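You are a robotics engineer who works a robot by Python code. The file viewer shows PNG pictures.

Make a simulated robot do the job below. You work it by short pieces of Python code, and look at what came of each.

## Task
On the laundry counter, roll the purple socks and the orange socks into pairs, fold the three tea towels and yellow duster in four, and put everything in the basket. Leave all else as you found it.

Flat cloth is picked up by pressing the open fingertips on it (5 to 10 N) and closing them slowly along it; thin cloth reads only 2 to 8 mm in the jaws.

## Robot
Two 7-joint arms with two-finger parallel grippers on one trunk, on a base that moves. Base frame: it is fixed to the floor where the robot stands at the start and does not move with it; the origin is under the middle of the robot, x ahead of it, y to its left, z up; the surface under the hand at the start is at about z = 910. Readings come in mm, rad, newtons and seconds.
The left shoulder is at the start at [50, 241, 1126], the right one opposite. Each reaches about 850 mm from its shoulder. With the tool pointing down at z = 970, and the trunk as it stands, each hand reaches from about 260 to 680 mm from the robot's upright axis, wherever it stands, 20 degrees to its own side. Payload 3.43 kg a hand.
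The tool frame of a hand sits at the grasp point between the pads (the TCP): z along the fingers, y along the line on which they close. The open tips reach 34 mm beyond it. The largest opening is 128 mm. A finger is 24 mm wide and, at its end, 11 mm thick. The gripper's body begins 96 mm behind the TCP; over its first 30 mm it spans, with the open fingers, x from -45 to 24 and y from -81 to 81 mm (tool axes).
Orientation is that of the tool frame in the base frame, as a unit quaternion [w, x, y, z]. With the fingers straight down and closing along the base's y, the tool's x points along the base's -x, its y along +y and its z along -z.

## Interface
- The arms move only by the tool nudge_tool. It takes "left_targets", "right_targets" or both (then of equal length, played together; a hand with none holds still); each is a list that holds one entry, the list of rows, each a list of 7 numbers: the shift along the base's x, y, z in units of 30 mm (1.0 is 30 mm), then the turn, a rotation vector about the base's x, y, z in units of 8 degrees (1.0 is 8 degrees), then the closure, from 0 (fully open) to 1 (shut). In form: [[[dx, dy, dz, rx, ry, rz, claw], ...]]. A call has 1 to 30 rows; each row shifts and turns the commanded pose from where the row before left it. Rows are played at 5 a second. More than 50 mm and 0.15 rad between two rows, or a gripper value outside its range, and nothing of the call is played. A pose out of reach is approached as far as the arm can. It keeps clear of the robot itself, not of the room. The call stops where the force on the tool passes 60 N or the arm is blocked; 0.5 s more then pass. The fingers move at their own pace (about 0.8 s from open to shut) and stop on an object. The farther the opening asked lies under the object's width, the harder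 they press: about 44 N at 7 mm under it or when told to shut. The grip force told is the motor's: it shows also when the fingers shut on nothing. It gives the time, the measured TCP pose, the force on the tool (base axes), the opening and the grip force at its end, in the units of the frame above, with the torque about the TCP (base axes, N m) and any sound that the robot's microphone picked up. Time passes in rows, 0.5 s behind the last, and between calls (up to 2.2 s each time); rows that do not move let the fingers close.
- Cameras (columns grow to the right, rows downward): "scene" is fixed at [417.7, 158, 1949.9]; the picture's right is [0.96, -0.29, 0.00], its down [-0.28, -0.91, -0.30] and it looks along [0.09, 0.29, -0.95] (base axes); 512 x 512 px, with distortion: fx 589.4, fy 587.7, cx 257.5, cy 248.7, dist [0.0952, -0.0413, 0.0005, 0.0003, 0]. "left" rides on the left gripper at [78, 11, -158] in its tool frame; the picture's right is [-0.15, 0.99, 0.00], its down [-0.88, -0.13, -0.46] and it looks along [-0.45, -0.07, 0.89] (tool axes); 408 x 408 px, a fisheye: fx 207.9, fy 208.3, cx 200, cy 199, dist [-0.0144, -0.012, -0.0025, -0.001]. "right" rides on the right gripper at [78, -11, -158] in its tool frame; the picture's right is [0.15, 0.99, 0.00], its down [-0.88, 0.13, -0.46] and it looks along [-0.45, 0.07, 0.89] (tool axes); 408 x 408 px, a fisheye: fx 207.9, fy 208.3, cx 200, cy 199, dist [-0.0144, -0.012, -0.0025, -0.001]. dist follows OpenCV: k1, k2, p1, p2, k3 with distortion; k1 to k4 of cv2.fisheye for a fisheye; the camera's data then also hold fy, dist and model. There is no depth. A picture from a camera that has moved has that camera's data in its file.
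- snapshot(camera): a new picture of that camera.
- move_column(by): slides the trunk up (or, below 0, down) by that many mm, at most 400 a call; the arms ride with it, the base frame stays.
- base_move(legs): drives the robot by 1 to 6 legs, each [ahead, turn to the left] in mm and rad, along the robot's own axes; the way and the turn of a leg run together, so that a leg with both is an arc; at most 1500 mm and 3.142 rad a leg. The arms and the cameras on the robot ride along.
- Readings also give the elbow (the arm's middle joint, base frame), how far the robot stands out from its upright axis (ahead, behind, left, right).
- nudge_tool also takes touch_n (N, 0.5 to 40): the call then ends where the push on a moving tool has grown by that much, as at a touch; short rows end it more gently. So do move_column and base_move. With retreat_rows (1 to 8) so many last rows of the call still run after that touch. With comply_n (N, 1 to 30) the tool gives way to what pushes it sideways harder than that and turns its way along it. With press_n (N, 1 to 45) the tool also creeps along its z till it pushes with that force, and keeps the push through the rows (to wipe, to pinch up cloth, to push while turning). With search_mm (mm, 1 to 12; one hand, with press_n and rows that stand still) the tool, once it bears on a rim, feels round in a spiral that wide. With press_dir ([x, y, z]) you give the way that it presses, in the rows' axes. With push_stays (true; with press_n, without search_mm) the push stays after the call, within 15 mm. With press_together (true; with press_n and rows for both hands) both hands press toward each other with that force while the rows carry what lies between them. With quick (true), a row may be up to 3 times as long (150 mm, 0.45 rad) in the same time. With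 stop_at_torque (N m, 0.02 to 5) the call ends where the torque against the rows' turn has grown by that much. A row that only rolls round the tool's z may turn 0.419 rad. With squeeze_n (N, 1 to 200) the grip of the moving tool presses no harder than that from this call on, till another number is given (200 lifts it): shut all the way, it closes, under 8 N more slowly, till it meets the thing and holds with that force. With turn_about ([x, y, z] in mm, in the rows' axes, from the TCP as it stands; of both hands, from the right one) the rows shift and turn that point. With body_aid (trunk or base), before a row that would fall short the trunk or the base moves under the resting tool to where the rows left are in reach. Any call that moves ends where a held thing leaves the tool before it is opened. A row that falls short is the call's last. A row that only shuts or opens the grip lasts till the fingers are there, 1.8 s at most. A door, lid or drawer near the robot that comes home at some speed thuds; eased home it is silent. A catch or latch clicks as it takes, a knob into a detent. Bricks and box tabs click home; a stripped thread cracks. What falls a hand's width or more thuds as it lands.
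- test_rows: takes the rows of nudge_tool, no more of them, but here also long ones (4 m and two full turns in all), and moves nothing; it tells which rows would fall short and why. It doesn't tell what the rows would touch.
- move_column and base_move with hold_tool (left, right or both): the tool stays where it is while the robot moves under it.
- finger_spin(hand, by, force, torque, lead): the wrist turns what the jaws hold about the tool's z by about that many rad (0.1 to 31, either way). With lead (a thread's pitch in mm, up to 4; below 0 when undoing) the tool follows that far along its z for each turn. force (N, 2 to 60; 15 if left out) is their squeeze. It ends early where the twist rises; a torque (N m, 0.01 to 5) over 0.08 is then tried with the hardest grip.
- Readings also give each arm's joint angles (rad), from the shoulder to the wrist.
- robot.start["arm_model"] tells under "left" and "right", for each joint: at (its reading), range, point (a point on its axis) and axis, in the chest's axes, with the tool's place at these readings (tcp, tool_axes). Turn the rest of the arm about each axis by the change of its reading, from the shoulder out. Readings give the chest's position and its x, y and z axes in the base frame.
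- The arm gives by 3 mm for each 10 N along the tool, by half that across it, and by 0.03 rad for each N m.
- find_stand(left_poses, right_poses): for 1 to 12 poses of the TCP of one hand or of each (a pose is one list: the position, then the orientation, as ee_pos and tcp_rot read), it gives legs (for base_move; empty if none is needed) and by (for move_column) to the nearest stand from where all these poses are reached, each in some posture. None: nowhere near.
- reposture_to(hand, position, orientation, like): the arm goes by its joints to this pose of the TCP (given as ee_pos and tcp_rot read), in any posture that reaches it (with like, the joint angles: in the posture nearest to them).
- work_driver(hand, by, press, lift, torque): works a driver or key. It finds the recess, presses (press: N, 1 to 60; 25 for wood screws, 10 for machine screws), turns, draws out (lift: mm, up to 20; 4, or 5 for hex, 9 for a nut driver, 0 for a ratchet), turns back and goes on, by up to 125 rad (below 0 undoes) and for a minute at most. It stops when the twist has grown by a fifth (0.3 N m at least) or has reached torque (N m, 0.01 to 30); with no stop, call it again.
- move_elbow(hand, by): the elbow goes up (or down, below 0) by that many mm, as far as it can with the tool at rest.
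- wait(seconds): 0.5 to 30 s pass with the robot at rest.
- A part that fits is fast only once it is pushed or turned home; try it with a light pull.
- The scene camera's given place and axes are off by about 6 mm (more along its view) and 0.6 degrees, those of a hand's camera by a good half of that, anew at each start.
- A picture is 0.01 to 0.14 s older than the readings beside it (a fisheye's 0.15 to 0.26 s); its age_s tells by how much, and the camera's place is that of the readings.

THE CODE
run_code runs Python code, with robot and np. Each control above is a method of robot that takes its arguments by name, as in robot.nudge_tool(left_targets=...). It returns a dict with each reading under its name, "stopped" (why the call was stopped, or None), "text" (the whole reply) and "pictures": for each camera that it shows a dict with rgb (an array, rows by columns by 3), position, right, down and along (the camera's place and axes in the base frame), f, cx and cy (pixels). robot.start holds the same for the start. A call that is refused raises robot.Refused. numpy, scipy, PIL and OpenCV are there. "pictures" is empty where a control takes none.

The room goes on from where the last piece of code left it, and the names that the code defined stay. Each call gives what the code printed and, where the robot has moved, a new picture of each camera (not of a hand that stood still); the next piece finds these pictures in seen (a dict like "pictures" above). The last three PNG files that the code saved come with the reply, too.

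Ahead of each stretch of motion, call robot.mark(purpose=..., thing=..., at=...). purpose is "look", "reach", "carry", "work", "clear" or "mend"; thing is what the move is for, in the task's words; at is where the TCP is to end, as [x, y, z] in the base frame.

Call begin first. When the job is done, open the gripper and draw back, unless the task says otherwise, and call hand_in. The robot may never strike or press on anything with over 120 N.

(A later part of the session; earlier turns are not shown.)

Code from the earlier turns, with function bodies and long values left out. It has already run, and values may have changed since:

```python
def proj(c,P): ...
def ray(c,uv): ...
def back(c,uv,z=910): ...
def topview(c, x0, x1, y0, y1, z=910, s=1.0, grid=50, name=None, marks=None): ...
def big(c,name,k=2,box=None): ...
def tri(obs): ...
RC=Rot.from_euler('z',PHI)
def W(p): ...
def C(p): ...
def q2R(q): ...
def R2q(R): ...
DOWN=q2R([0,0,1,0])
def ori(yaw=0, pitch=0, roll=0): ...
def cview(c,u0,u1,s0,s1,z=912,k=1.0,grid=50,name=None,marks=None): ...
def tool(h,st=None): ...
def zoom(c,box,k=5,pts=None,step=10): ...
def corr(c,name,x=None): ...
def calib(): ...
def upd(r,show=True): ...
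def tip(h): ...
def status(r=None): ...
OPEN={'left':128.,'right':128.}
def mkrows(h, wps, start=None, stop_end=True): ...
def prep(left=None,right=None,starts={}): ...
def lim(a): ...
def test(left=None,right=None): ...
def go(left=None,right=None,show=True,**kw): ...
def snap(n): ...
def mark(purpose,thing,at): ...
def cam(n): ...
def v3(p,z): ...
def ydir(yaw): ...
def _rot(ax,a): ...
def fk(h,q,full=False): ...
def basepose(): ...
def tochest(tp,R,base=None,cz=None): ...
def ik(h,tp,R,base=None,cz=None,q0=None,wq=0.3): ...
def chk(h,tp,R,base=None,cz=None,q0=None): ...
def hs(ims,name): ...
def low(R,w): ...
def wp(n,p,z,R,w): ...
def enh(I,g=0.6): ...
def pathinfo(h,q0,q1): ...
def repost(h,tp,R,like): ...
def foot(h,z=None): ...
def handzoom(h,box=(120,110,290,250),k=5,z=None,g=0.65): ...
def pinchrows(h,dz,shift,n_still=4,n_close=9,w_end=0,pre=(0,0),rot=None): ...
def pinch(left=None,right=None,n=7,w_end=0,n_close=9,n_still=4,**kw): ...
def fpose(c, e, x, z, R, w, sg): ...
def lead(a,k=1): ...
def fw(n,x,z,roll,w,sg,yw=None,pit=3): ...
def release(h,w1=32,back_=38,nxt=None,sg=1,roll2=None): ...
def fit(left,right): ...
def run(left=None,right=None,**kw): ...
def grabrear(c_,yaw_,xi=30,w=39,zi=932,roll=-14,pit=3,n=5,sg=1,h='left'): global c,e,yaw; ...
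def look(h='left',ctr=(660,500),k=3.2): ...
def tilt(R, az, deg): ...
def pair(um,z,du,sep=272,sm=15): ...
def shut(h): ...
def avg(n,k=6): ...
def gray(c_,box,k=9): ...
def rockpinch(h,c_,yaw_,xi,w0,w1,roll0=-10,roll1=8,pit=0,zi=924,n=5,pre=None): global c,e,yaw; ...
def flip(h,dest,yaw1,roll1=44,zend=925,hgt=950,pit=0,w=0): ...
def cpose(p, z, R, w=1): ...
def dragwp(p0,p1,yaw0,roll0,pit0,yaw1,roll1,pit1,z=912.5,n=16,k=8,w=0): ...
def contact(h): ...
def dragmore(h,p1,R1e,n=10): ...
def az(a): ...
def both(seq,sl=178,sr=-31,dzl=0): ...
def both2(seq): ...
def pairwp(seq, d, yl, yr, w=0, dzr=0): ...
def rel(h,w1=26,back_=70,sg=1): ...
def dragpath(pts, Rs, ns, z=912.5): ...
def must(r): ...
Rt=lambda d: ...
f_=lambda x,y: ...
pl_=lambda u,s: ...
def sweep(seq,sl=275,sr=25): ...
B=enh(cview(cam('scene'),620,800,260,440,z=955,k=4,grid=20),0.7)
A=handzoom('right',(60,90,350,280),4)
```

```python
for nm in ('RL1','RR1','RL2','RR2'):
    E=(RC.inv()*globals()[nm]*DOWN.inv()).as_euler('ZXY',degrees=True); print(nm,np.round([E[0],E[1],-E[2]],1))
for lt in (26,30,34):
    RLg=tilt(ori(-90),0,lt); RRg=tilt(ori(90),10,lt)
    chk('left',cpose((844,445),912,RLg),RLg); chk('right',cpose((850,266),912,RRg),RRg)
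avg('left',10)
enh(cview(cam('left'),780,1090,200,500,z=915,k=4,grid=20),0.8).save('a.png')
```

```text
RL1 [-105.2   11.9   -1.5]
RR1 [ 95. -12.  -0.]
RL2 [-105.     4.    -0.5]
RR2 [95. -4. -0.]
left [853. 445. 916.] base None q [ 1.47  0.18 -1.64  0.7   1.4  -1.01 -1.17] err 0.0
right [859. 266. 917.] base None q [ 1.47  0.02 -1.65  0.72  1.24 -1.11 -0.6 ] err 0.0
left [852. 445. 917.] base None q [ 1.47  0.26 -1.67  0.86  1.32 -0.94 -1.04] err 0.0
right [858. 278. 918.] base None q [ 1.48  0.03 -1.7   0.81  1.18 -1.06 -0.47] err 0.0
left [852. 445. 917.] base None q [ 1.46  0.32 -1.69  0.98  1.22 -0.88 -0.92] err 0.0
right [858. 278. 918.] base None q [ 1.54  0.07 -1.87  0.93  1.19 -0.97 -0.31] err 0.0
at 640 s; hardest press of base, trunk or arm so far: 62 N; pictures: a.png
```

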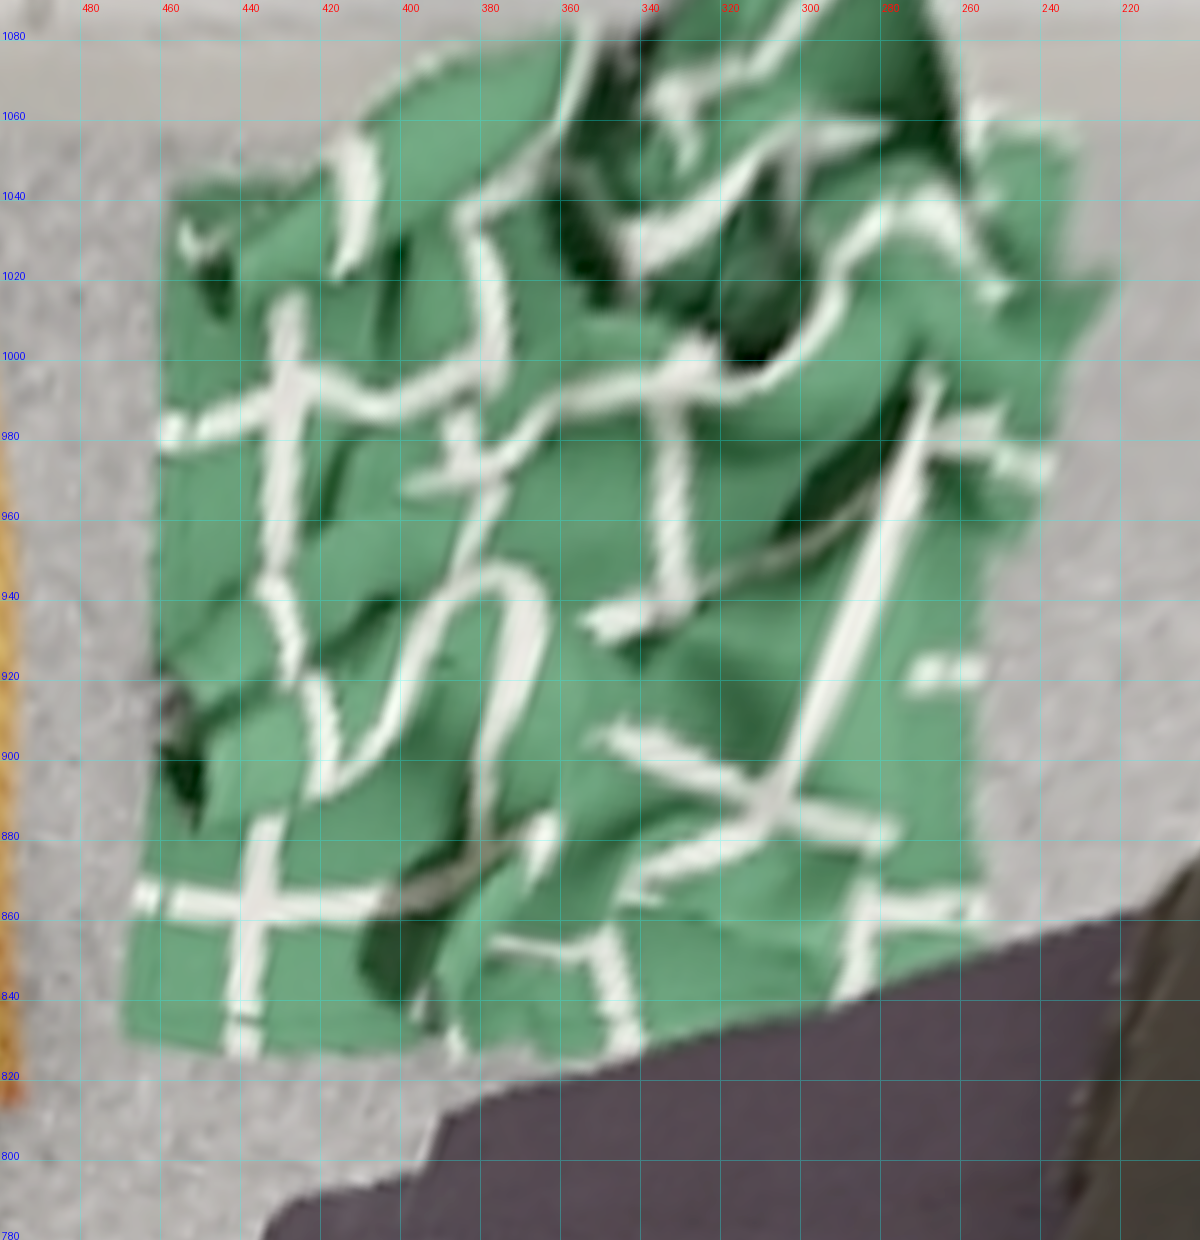

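```python
RLg=tilt(ori(-90),0,27); RRg=tilt(ori(98),8,28)
OPEN['right']=39.8
mark('clear','purple socks',(535,-22,1000))
r=must(run(right=[(4,(533,-22,915),None,98),(4,(536,-20,1000),None,98)],ld=1))
pL=cpose((846,448),927,RLg); pR=cpose((853,268),927,RRg)
mark('reach','green tea towel',pR)
r=must(run(left=[(8,(750,465,1040),tilt(ori(-93),0,22),10),(8,pL+[-12,0,35],RLg,0),(4,pL,RLg,0)],
           right=[(8,(650,110,1030),tilt(ori(45),15,12),40),(8,pR+[-14,-4,35],RRg,0),(4,pR,RRg,0)]))
avg('right',6); avg('scene',6); avg('left',6)
hs([handzoom('left',(110,100,330,260),4,913),handzoom('right',(80,100,300,260),4,913)],'a.png')
cview(cam('scene'),440,700,-120,120,z=930,k=3,grid=50).save('b.png')
```

```text
| right joints allow a turn about the tool's z of: [1.745, -4.189]
  | hardest press of base, trunk or arm so far: 62 N
  | stops so far: 3
left tip [ 688.9  472.6 1079.8] yaw/roll/pitch [-95.9  19.5  -5.5] w 30.2 F [-0.8  1.1 -0.2] g 0.0 q [ 1.82  0.66 -1.6   1.59  1.48 -1.48 -0.89]
right tip [ 536.5  -20.  1000.3] yaw/roll/pitch [-0.1  0.1  0.1] w 97.8 F [-0.7  0.7 -1.3] g 0.0 q [ 1.67  1.19 -1.54  2.23  1.67 -1.64  1.22]
t 643.6 base [144. 190.] 10.0 chest z 1232.3
  | left joints allow a turn about the tool's z of: [1.745, -4.189]
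  | right joints allow a turn about the tool's z of: [3.84, -2.269]
  | hardest press of base, trunk or arm so far: 62 N
  | stops so far: 3
left tip [854.5 448.  934.1] yaw/roll/pitch [-90.1  27.    0. ] w 0.0 F [-0.7 -0.7  1. ] g 30.2 q [ 1.49  0.22 -1.62  0.75  1.38 -1.03 -1.15]
right tip [861.4 269.  931.5] yaw/roll/pitch [ 98.  -28.2  -0.2] w 0.0 F [ 0.2 -1.3 -0.8] g 30.6 q [ 1.5   0.01 -1.68  0.74  1.22 -1.11 -0.69]
t 648.9 base [144. 190.] 10.0 chest z 1232.3
at 649 s; hardest press of base, trunk or arm so far: 62 N; pictures: scene, right, left, a.png, b.png
```

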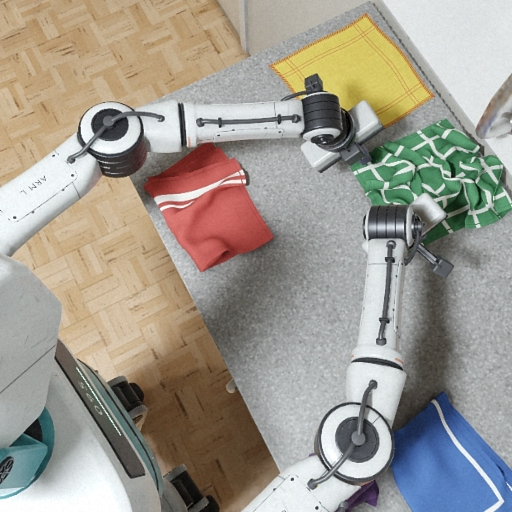

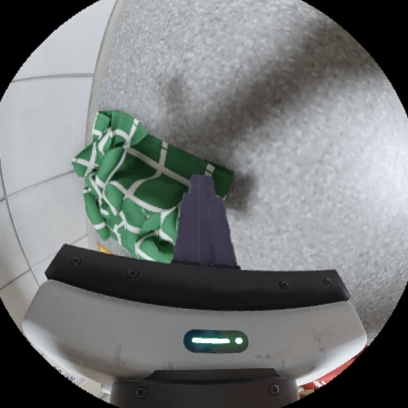

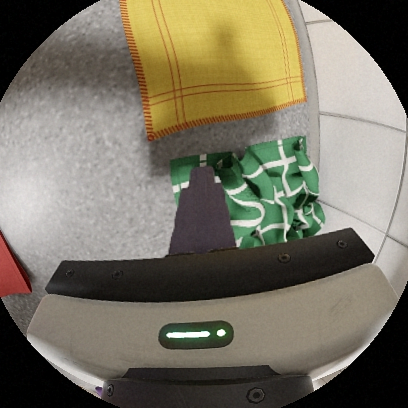

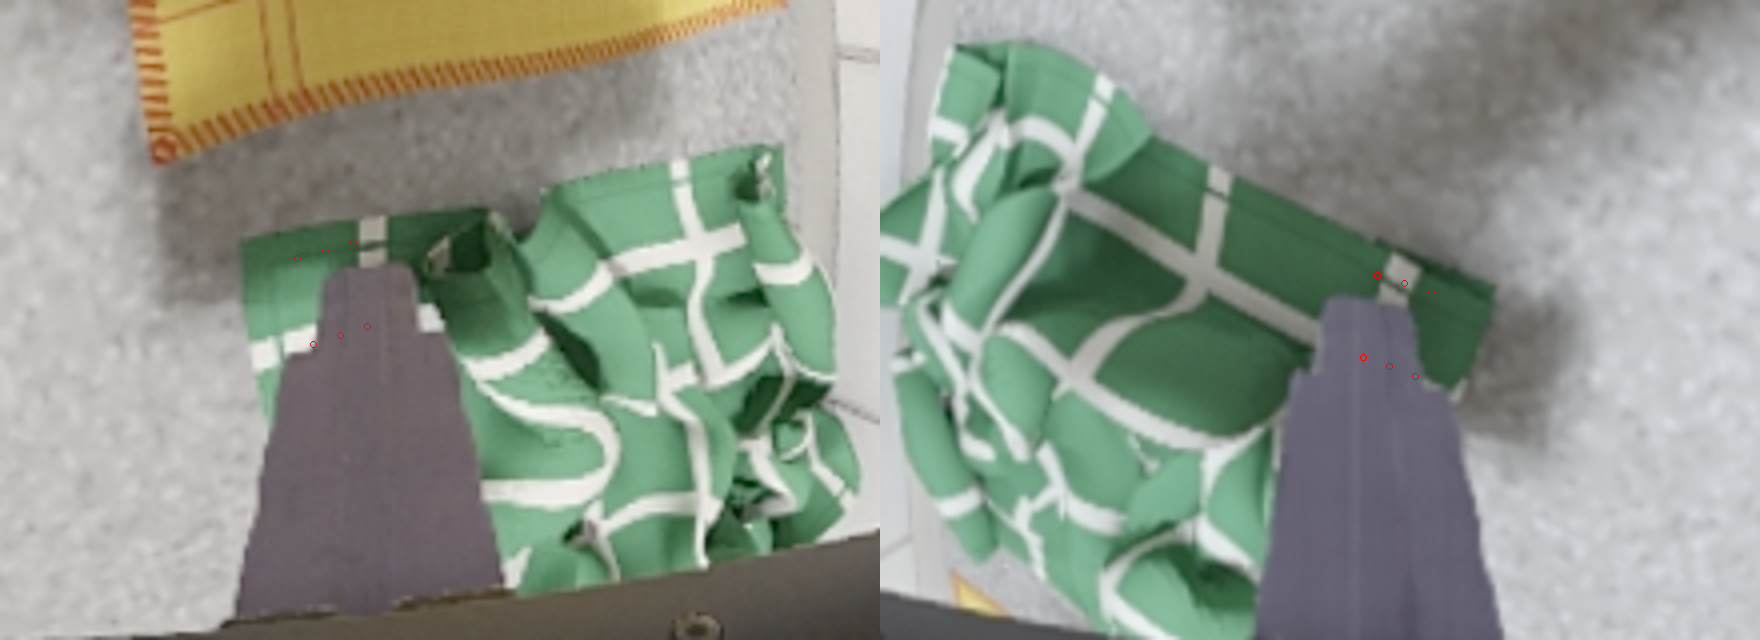

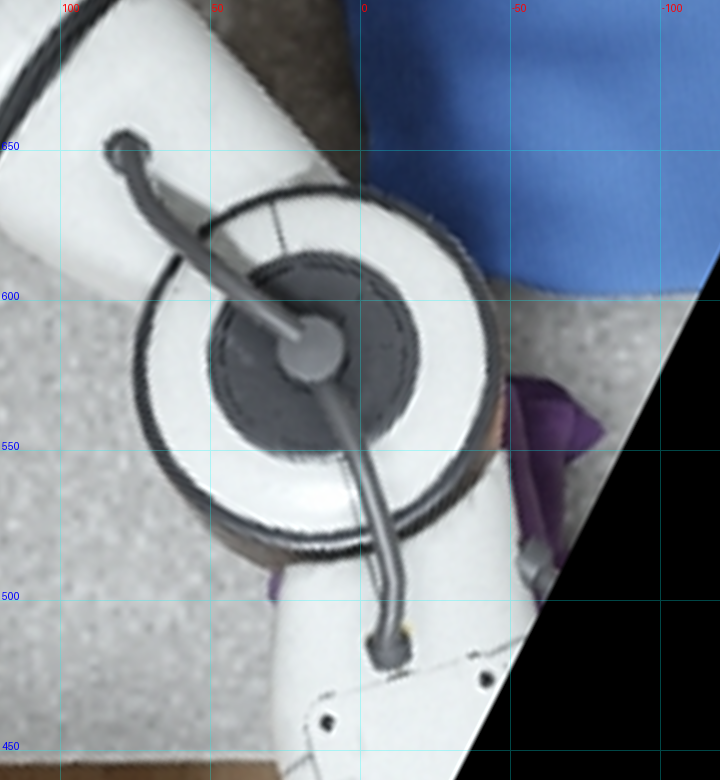

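```python
RL2=tilt(ori(-90),0,22); RR2=tilt(ori(93),3,22)
zl=914.5; zr=914.5
Lw=[(3,cpose((846,448),zl,RLg),RLg,0),(3,None,None,0)]+dragpath([(846,448),(828,420),(770,362)],[RLg,tilt(ori(-90),0,25),RL2],[6,8],z=zl)
Rw=[(3,cpose((853,268),zr,RRg),RRg,0),(3,None,None,0)]+dragpath([(853,268),(832,200),(775,117)],[RRg,tilt(ori(96),6,26),RR2],[6,8],z=zr)
mark('work','green tea towel',(770,362,915))
r=must(run(left=Lw,right=Rw,press_n=6,press_dir=[0,0,-1]))
avg('right',6); avg('scene',6); avg('left',6)
cview(cam('scene'),700,1090,20,520,z=915,k=2.4,grid=50).save('a.png')
hs([enh(cview(cam('left'),720,1080,60,480,z=915,k=2.2,grid=50),.8),enh(cview(cam('right'),720,1080,60,480,z=915,k=2.2,grid=50),.8)],'b.png')
```

```text
| left joints allow a turn about the tool's z of: [2.269, -4.363]
  | right joints allow a turn about the tool's z of: [4.538, -2.618]
  | hardest press of base, trunk or arm so far: 62 N
  | stops so far: 3
left tip [779.6 362.3 915.5] yaw/roll/pitch [-89.8  22.7  -0.1] w 0.0 F [0.7 2.4 6.9] g 29.7 q [ 1.48  0.25 -1.66  1.15  1.25 -1.16 -0.76]
right tip [784.6 119.5 917.2] yaw/roll/pitch [ 93.2 -22.4   0.3] w 0.0 F [1.2 1.4 5.6] g 30.5 q [ 1.49  0.57 -1.67  1.48  1.17 -1.24 -0.46]
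t 653.4 base [144. 190.] 10.0 chest z 1232.3
at 653 s; hardest press of base, trunk or arm so far: 62 N; pictures: scene, right, left, a.png, b.png
```

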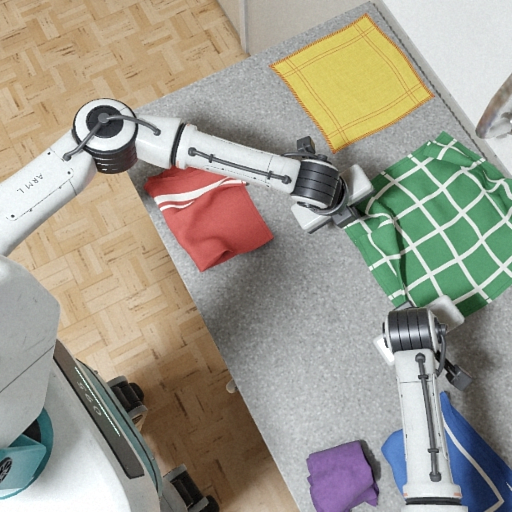

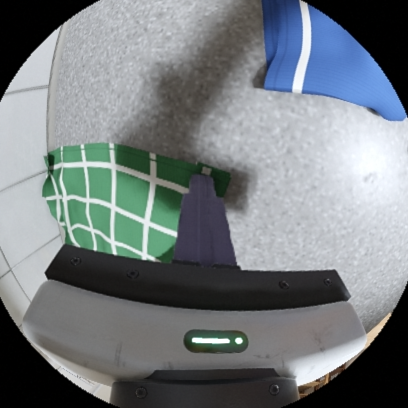

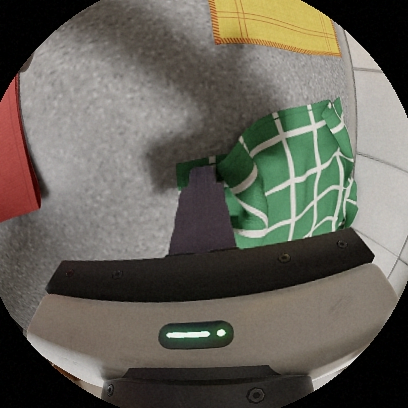

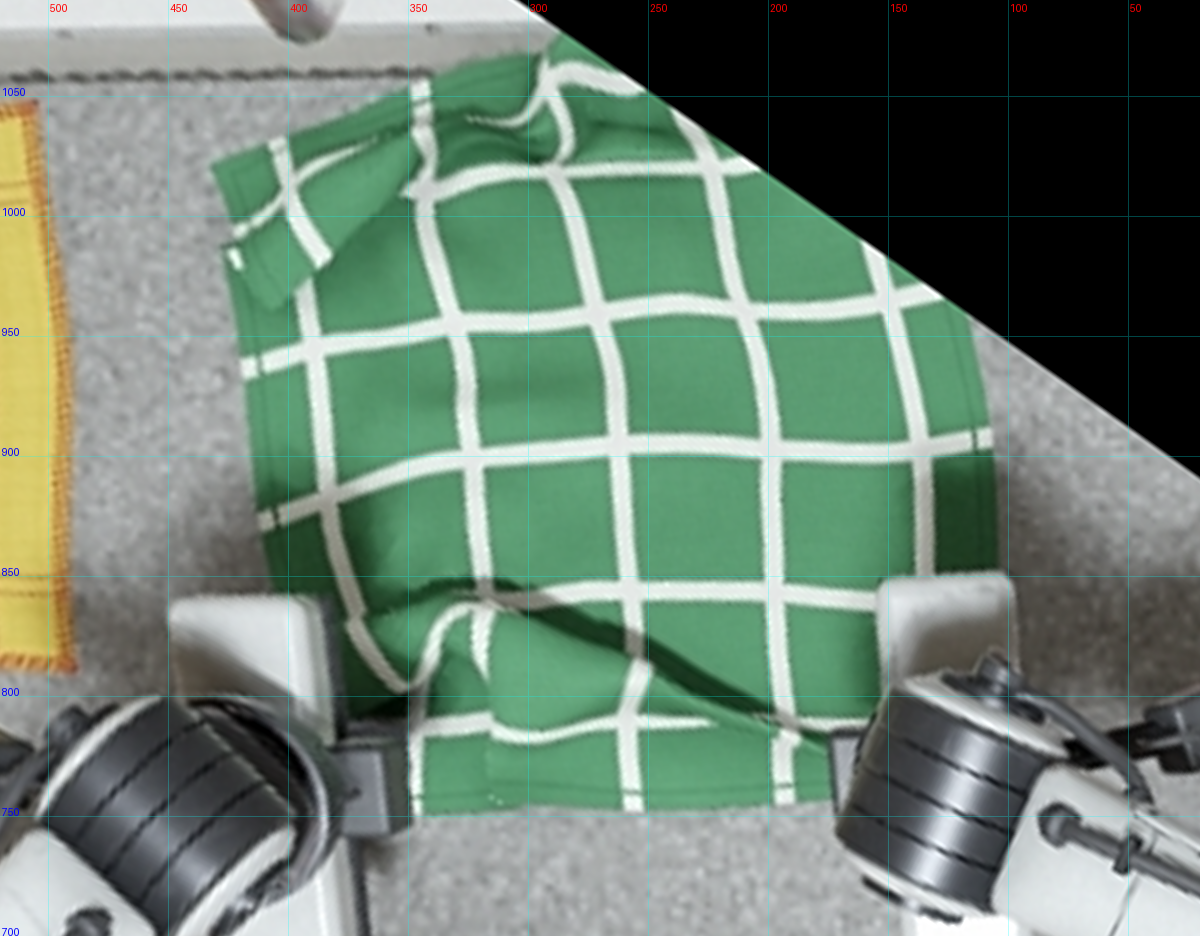

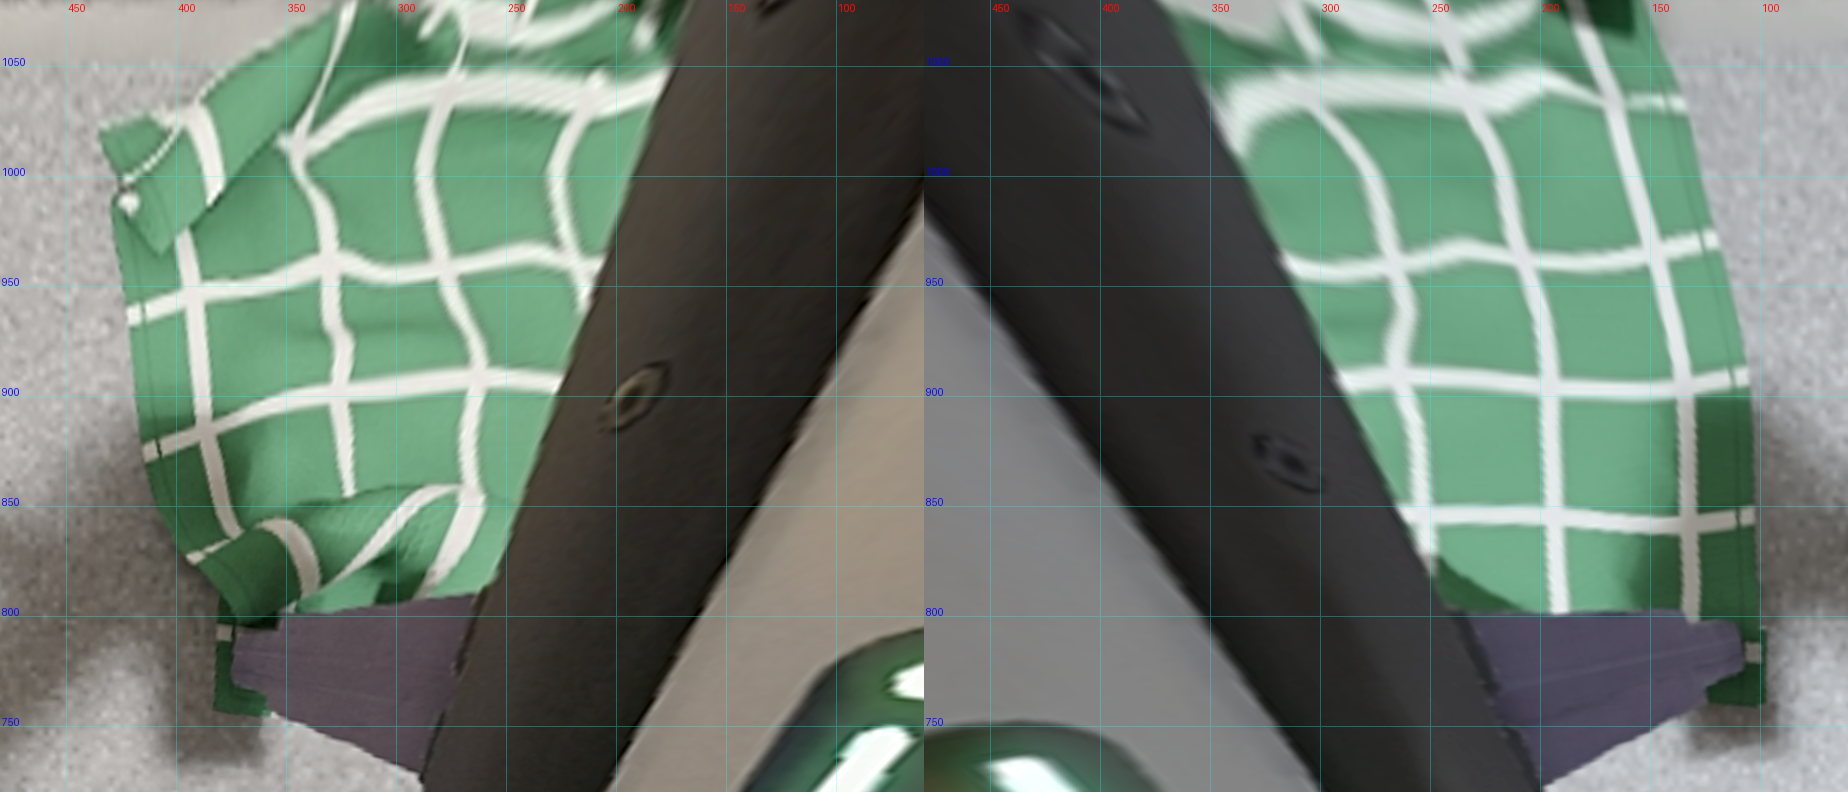

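```python
pl_,zl=contact('left'); pr_,zr=contact('right'); print(pl_,zl,pr_,zr)
RL3=tilt(ori(-90),0,12); RR3=tilt(ori(90),0,12)
Lw=dragpath([pl_,(685,347),(503,340)],[tool('left')[1],tilt(ori(-90),0,17),RL3],[7,12],z=zl)
Rw=dragpath([pr_,(722,80),(524,70)],[tool('right')[1],tilt(ori(91),0,18),RR3],[7,12],z=zr)
mark('work','green tea towel',(503,340,915))
r=must(run(left=Lw,right=Rw,press_n=6,press_dir=[0,0,-1]))
avg('right',6); avg('scene',6); avg('left',6)
cview(cam('scene'),440,1060,-100,520,z=915,k=1.8,grid=50).save('a.png')
hs([enh(cview(cam('left'),460,900,20,440,z=915,k=2,grid=50),.8),enh(cview(cam('right'),460,900,-60,360,z=915,k=2,grid=50),.8)],'b.png')
```

```text
[770.85798013 362.30458259] 911.8405128605037 [775.8520584  118.96541666] 913.4799252197274
  | left joints allow a turn about the tool's z of: [2.967, -3.491]
  | right joints allow a turn about the tool's z of: [3.142, -3.142]
  | hardest press of base, trunk or arm so far: 62 N
  | stops so far: 3
left tip [513.2 338.7 913.6] yaw/roll/pitch [-90.4  11.8   0. ] w 0.0 F [ 1.7 -0.6  6.7] g 30.5 q [ 1.46  0.58 -1.65  2.15  1.21 -1.47 -0.15]
right tip [534.1  69.4 915.4] yaw/roll/pitch [ 89.9 -12.1   0.2] w 0.0 F [2.6 0.3 7.9] g 30.5 q [ 1.44  0.9  -1.64  2.35  1.18 -1.52  0.08]
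t 657.6 base [144. 190.] 10.0 chest z 1232.4
at 658 s; hardest press of base, trunk or arm so far: 62 N; pictures: scene, right, left, a.png, b.png
```

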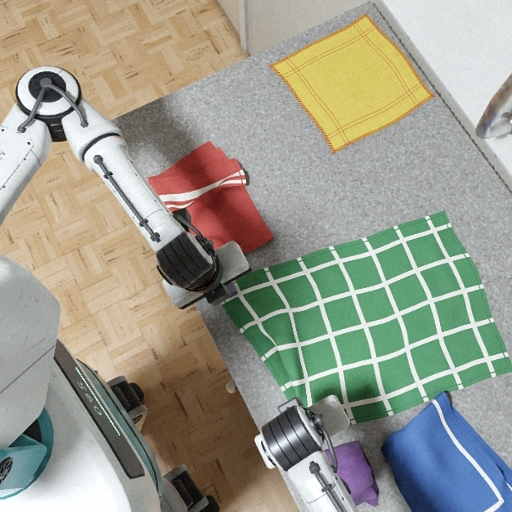

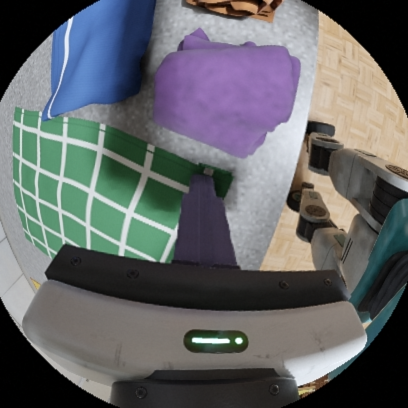

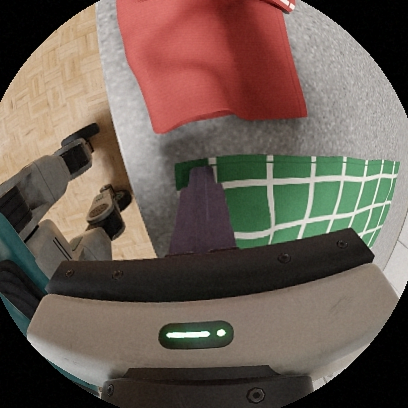

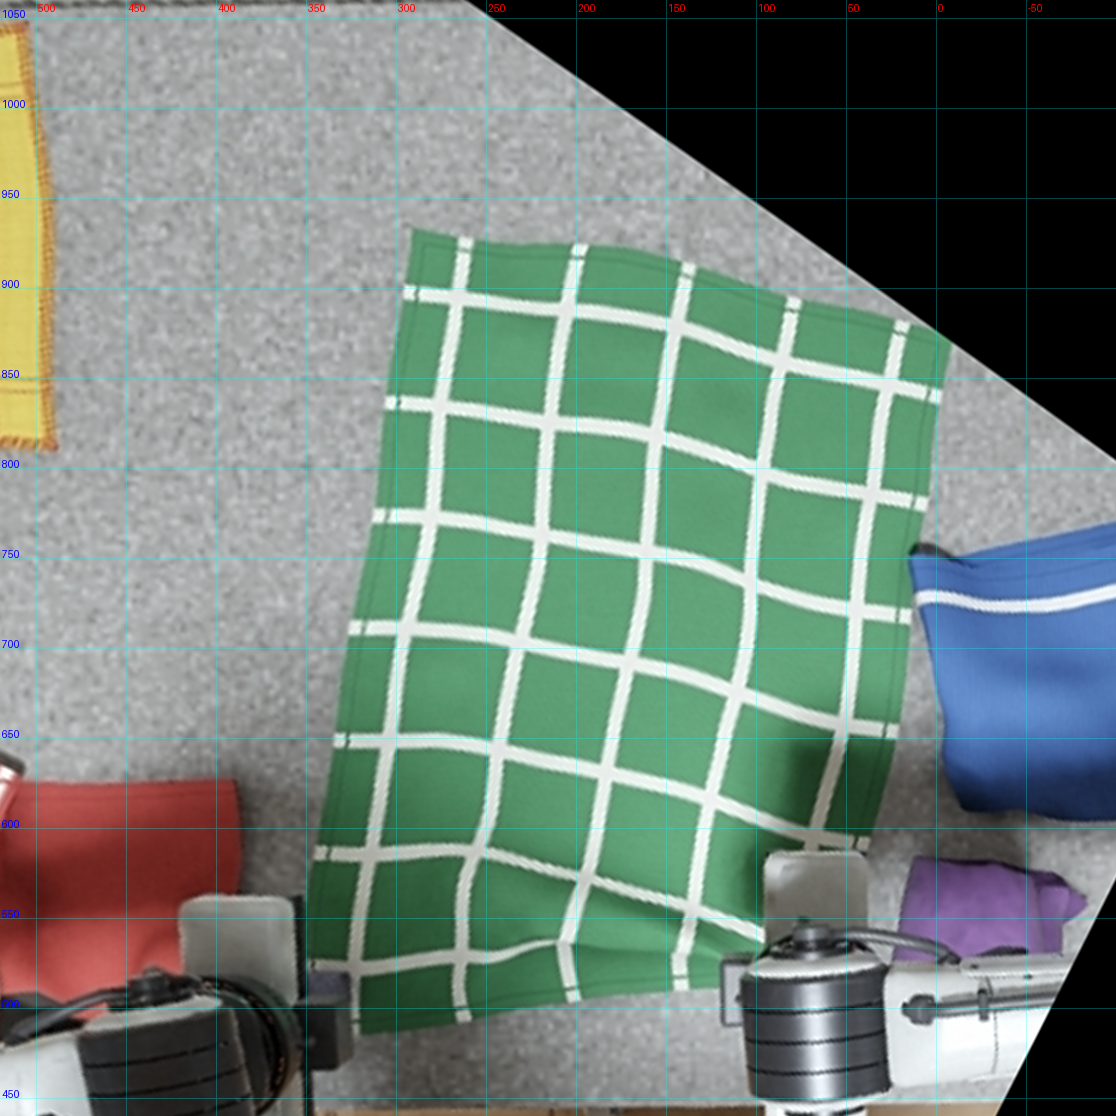

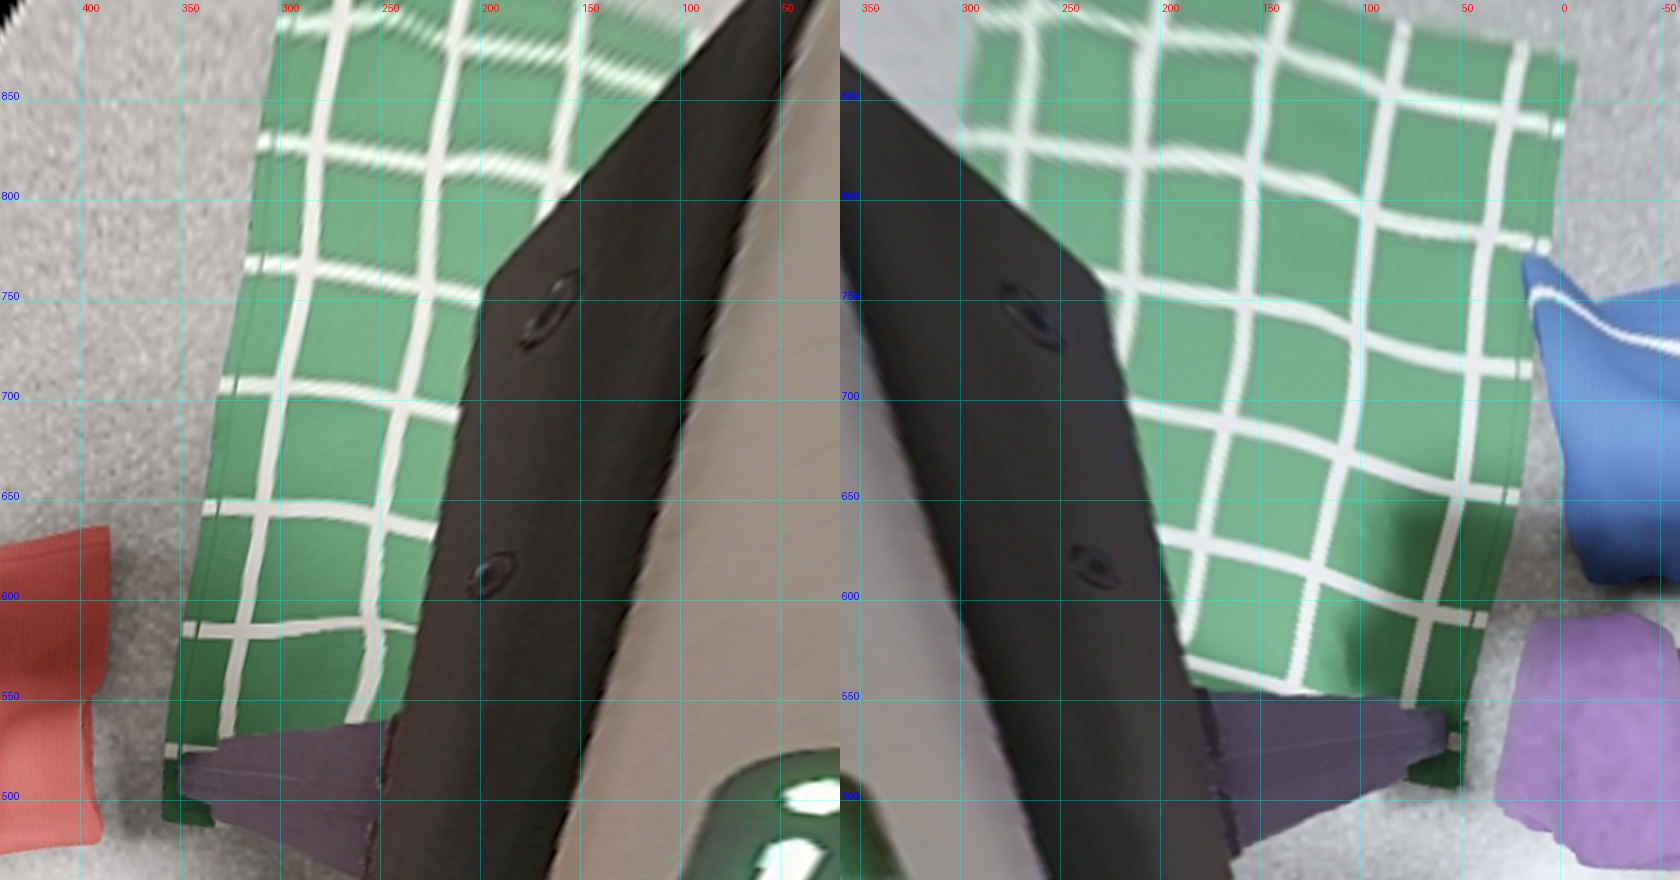

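```python
RLp=ori(-100); RRp=ori(80)
for R_ in (RLp,tilt(RLp,-100,5),tilt(RLp,-100,10)):
    chk('left',(717,298,912),R_); chk('left',(717,298,1000),R_); chk('left',(705,298,1130),R_)
chk('right',(667,45,912),RRp)
Lw=[(3,tip('left')+[0,0,30],None,12),(7,(690,305,965),ori(-99),58),(4,(717,298,932),RLp,58)]
Rw=[(3,tip('right')+[0,0,30],None,12),(7,(648,50,965),ori(81),58),(4,(667,46,932),RRp,58)]
Lw,Rw=fit(Lw,Rw); t=test(left=Lw,right=Rw)
```

```text
left [717 298 912] base None q [ 1.47 -0.05 -1.56  0.73  1.49 -1.51 -1.13] err 0.0
left [ 717  298 1000] base None q [ 1.63 -0.05 -1.55  0.74  1.6  -1.63 -1.13] err 0.0
left [ 705  298 1130] base None q [ 1.87 -0.1  -1.54  0.61  1.75 -1.81 -1.18] err 0.1
left [717 298 912] base None q [ 1.47 -0.01 -1.54  0.74  1.56 -1.48 -1.17] err 0.0
left [ 717  298 1000] base None q [ 1.62 -0.   -1.53  0.75  1.65 -1.6  -1.16] err 0.0
left [ 705  298 1130] base None q [ 1.86 -0.06 -1.53  0.62  1.81 -1.79 -1.19] err 0.0
left [717 298 912] base None q [ 1.44  0.03 -1.5   0.74  1.6  -1.46 -1.22] err 0.0
left [ 717  298 1000] base None q [ 1.59  0.04 -1.45  0.76  1.66 -1.6  -1.19] err 0.0
left [ 705  298 1130] base None q [ 1.84 -0.01 -1.5   0.64  1.85 -1.77 -1.21] err 0.0
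right [667  45 912] base None q [ 1.43  0.79 -1.53  1.65  1.47 -1.52 -0.36] err 0.0
{'left_targets': (14, 37.4, 0.053), 'right_targets': (14, 24.5, 0.055)}
every row is in reach
at 658 s; hardest press of base, trunk or arm so far: 62 N; pictures: scene
```

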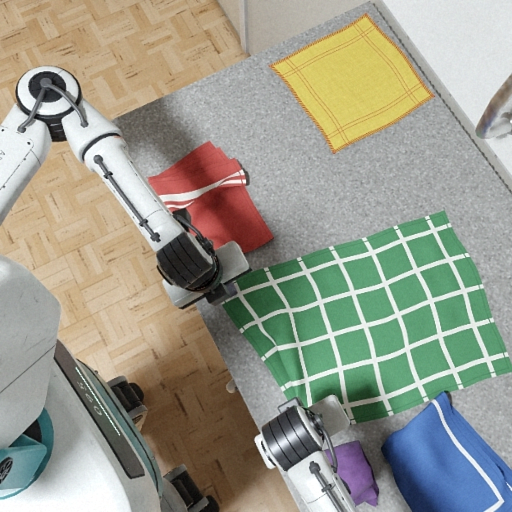

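```python
mark('reach','green tea towel',(717,298,932))
r=must(run(left=[(3,tip('left')+[0,0,30],None,12),(4,(590,325,965),tilt(ori(-94),0,6),35)],right=[(3,tip('right')+[0,0,30],None,12),(4,(580,60,965),tilt(ori(86),0,6),35)],show=False))
r=must(upd(robot.base_move(legs=[[0,float(np.radians(-13))]],hold_tool='both')))
r=must(run(left=[(6,(700,301,958),ori(-99),58),(4,(717,298,932),RLp,58)],right=[(6,(657,48,958),ori(81),58),(4,(667,46,932),RRp,58)]))
avg('right',6); avg('scene',6); avg('left',6)
hs([enh(cview(cam('left'),640,800,220,380,z=913,k=5,grid=20,marks=C(foot('left',913))),.8),enh(cview(cam('right'),590,750,-30,130,z=913,k=5,grid=20,marks=C(foot('right',913))),.8)],'b.png')
```

```text
| hardest press of base, trunk or arm so far: 62 N
  | stops so far: 3
left tip [587.2 326.5 961.4] yaw/roll/pitch [-93.9   5.3  -0.2] w 35.1 F [-0.8  1.3 -0.3] g 0.0 q [ 1.54  0.74 -1.54  1.98  1.47 -1.56 -0.35]
right tip [578.5  59.8 961.7] yaw/roll/pitch [86.  -5.5  0.2] w 34.6 F [-0.2  0.9 -0.2] g 0.0 q [ 1.53  0.57 -1.53  1.89  1.45 -1.57 -0.23]
t 662.6 base [141. 189.] -3.0 chest z 1232.3
  | left joints allow a turn about the tool's z of: [2.094, -3.84]
  | right joints allow a turn about the tool's z of: [3.491, -2.443]
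  | hardest press of base, trunk or arm so far: 62 N
  | stops so far: 3
left tip [716.8 297.7 934. ] yaw/roll/pitch [-99.9  -0.1  -0.2] w 58.0 F [-0.6  2.5 -0.6] g 0.1 q [ 1.51  0.39 -1.56  1.2   1.52 -1.54 -0.88]
right tip [666.8  46.3 934. ] yaw/roll/pitch [80.1  0.3 -0.2] w 58.5 F [-1.   1.1  0.7] g 0.1 q [ 1.48  0.41 -1.52  1.37  1.49 -1.57 -0.5 ]
t 665.0 base [141. 189.] -3.2 chest z 1232.3
at 665 s; hardest press of base, trunk or arm so far: 62 N; pictures: scene, right, left, b.png
```

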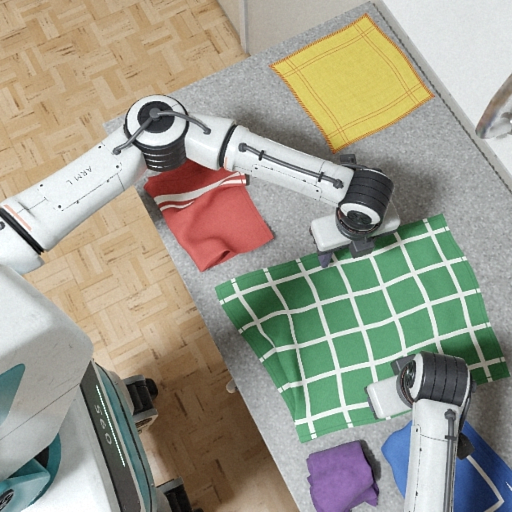

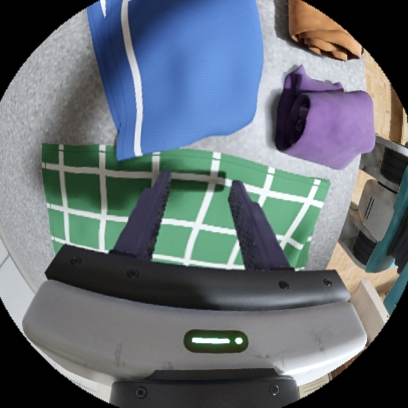

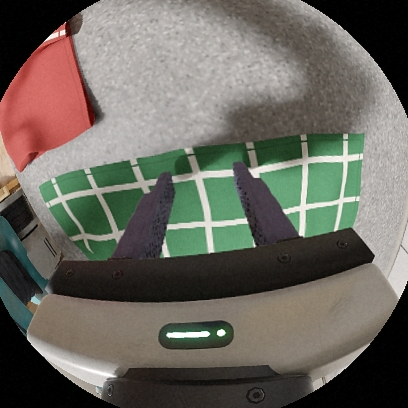

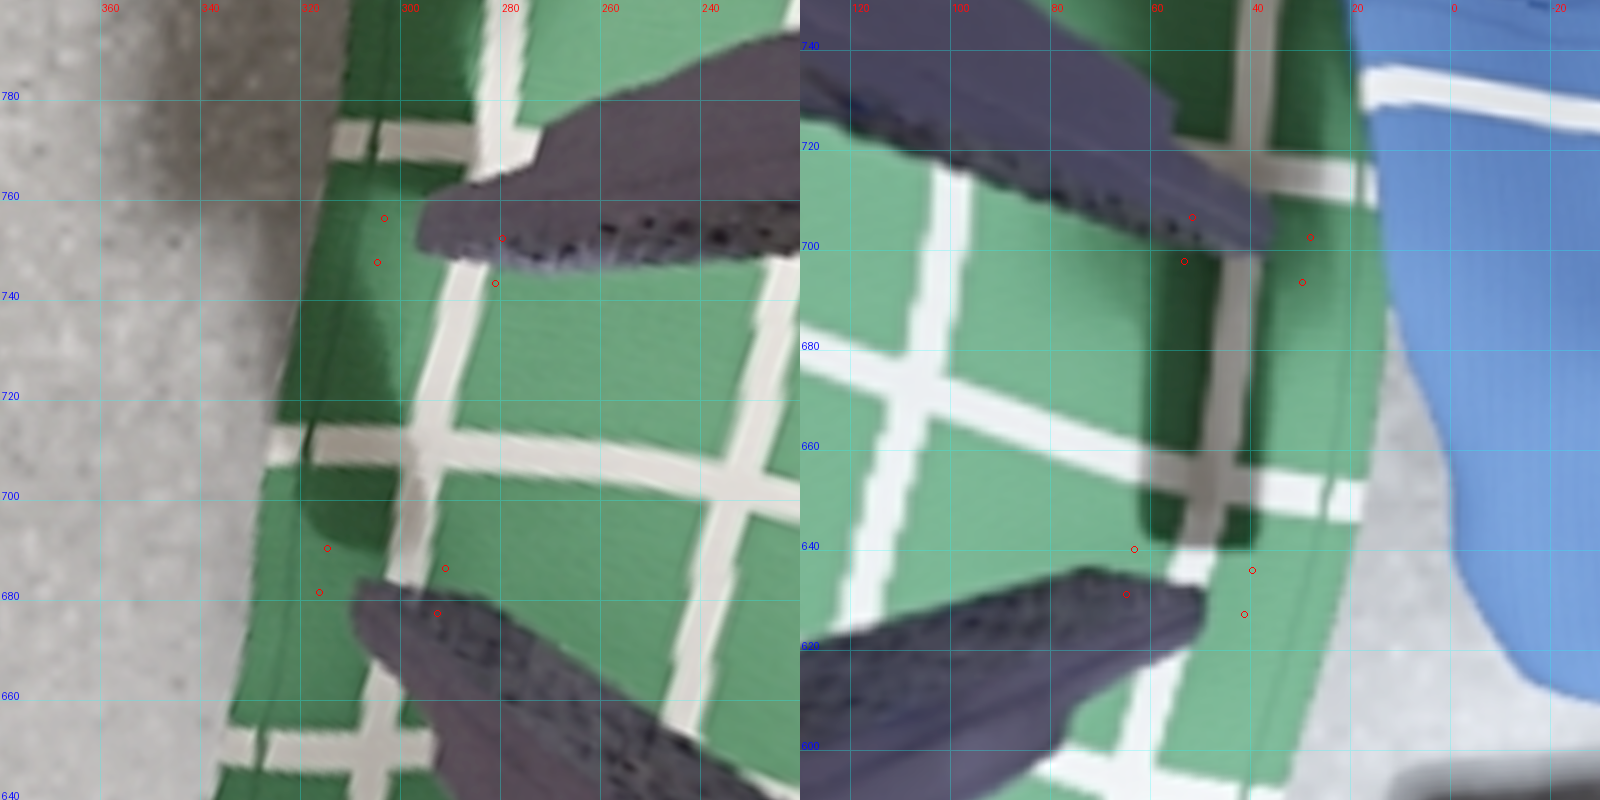

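```python
mark('work','green tea towel',(720,297,912))
r=pinch(left=(-19,(0,0),(3.5,0)),right=(-19,(0,0),(-4,0.5)),n=7,n_still=4,n_close=9)
avg('right',4); avg('scene',6); avg('left',4)
cview(cam('scene'),440,1000,-100,480,z=915,k=1.6,grid=50).save('a.png')
```

```text
| left joints allow a turn about the tool's z of: [2.094, -3.84]
  | right joints allow a turn about the tool's z of: [3.491, -2.443]
  | hardest press of base, trunk or arm so far: 62 N
  | stops so far: 3
left tip [721.1 297.5 911.8] yaw/roll/pitch [-99.9   0.5  -0.2] w 6.8 F [-0.6 -0.3  6.7] g 5.1 q [ 1.46  0.38 -1.56  1.17  1.48 -1.5  -0.9 ]
right tip [663.5  46.8 911.6] yaw/roll/pitch [80.  -0.5  0.2] w 2.6 F [0.6 0.8 7.2] g 44.0 q [ 1.44  0.42 -1.53  1.39  1.45 -1.53 -0.48]
t 675.4 base [141. 189.] -3.2 chest z 1232.3
at 675 s; hardest press of base, trunk or arm so far: 62 N; pictures: scene, right, left, a.png
```

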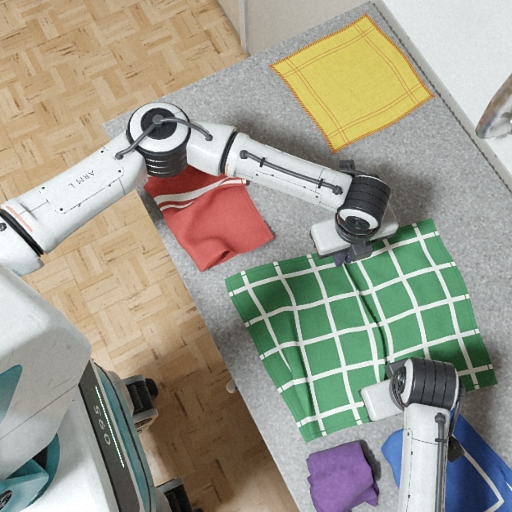

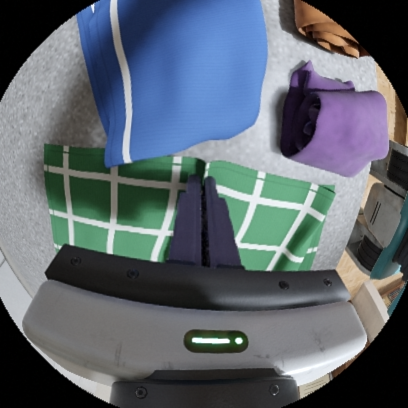

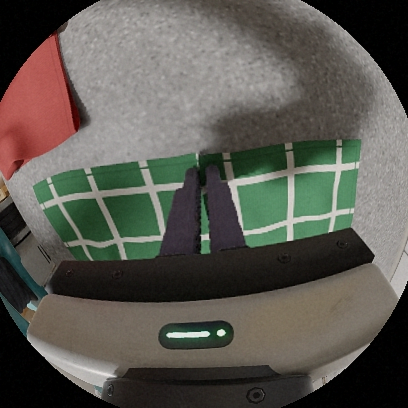

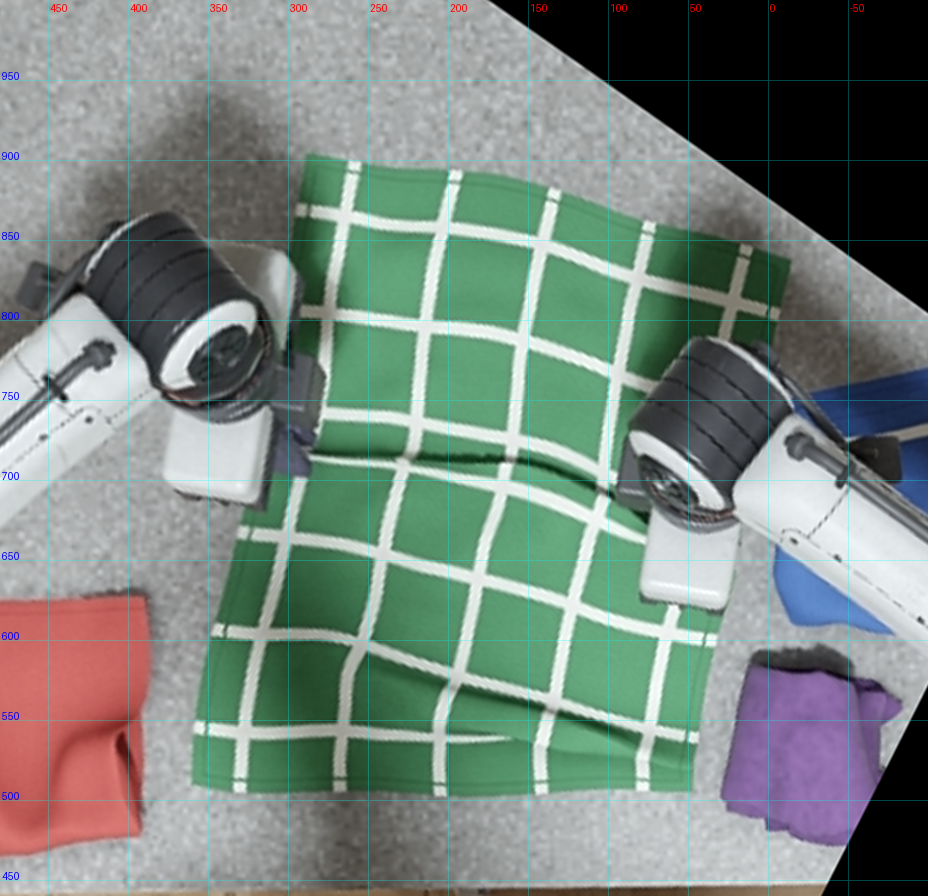

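```python
Lw=[(4,(721,299,945),ori(-99.5),0),(7,(722,312,1050),tilt(ori(-95),0,3),0),(7,(735,325,1145),tilt(ori(-90),0,8),0)]
Rw=[(4,(666,47,945),ori(80.5),0),(7,(696,55,1050),tilt(ori(85),0,3),0),(7,(735,67,1145),tilt(ori(90),0,8),0)]
mark('work','green tea towel',(735,325,1145))
r=must(run(left=Lw,right=Rw))
avg('right',6); avg('scene',6); avg('left',6)
zoom(cam('scene'),(230,170,512,450),3,step=1000).save('a.png')
hs([handzoom('left',(110,70,290,270),4),handzoom('right',(110,70,290,270),4)],'b.png')
```

```text
| left joints allow a turn about the tool's z of: [2.094, -3.665]
  | right joints allow a turn about the tool's z of: [3.84, -2.094]
  | hardest press of base, trunk or arm so far: 62 N
  | stops so far: 3
left tip [ 734.6  325.7 1140.5] yaw/roll/pitch [-90.3   7.6   0.2] w 2.3 F [-1.6  1.7 -1.4] g 43.9 q [ 1.83  0.43 -1.42  1.16  1.6  -1.8  -0.77]
right tip [ 734.2   66.8 1141.2] yaw/roll/pitch [90.  -7.6 -0.2] w 2.3 F [-0.6 -0.4 -1.7] g 44.1 q [ 1.81  0.19 -1.38  0.96  1.54 -1.8  -0.85]
t 679.5 base [141. 189.] -3.2 chest z 1232.3
at 681 s; hardest press of base, trunk or arm so far: 62 N; pictures: scene, right, left, a.png, b.png
```

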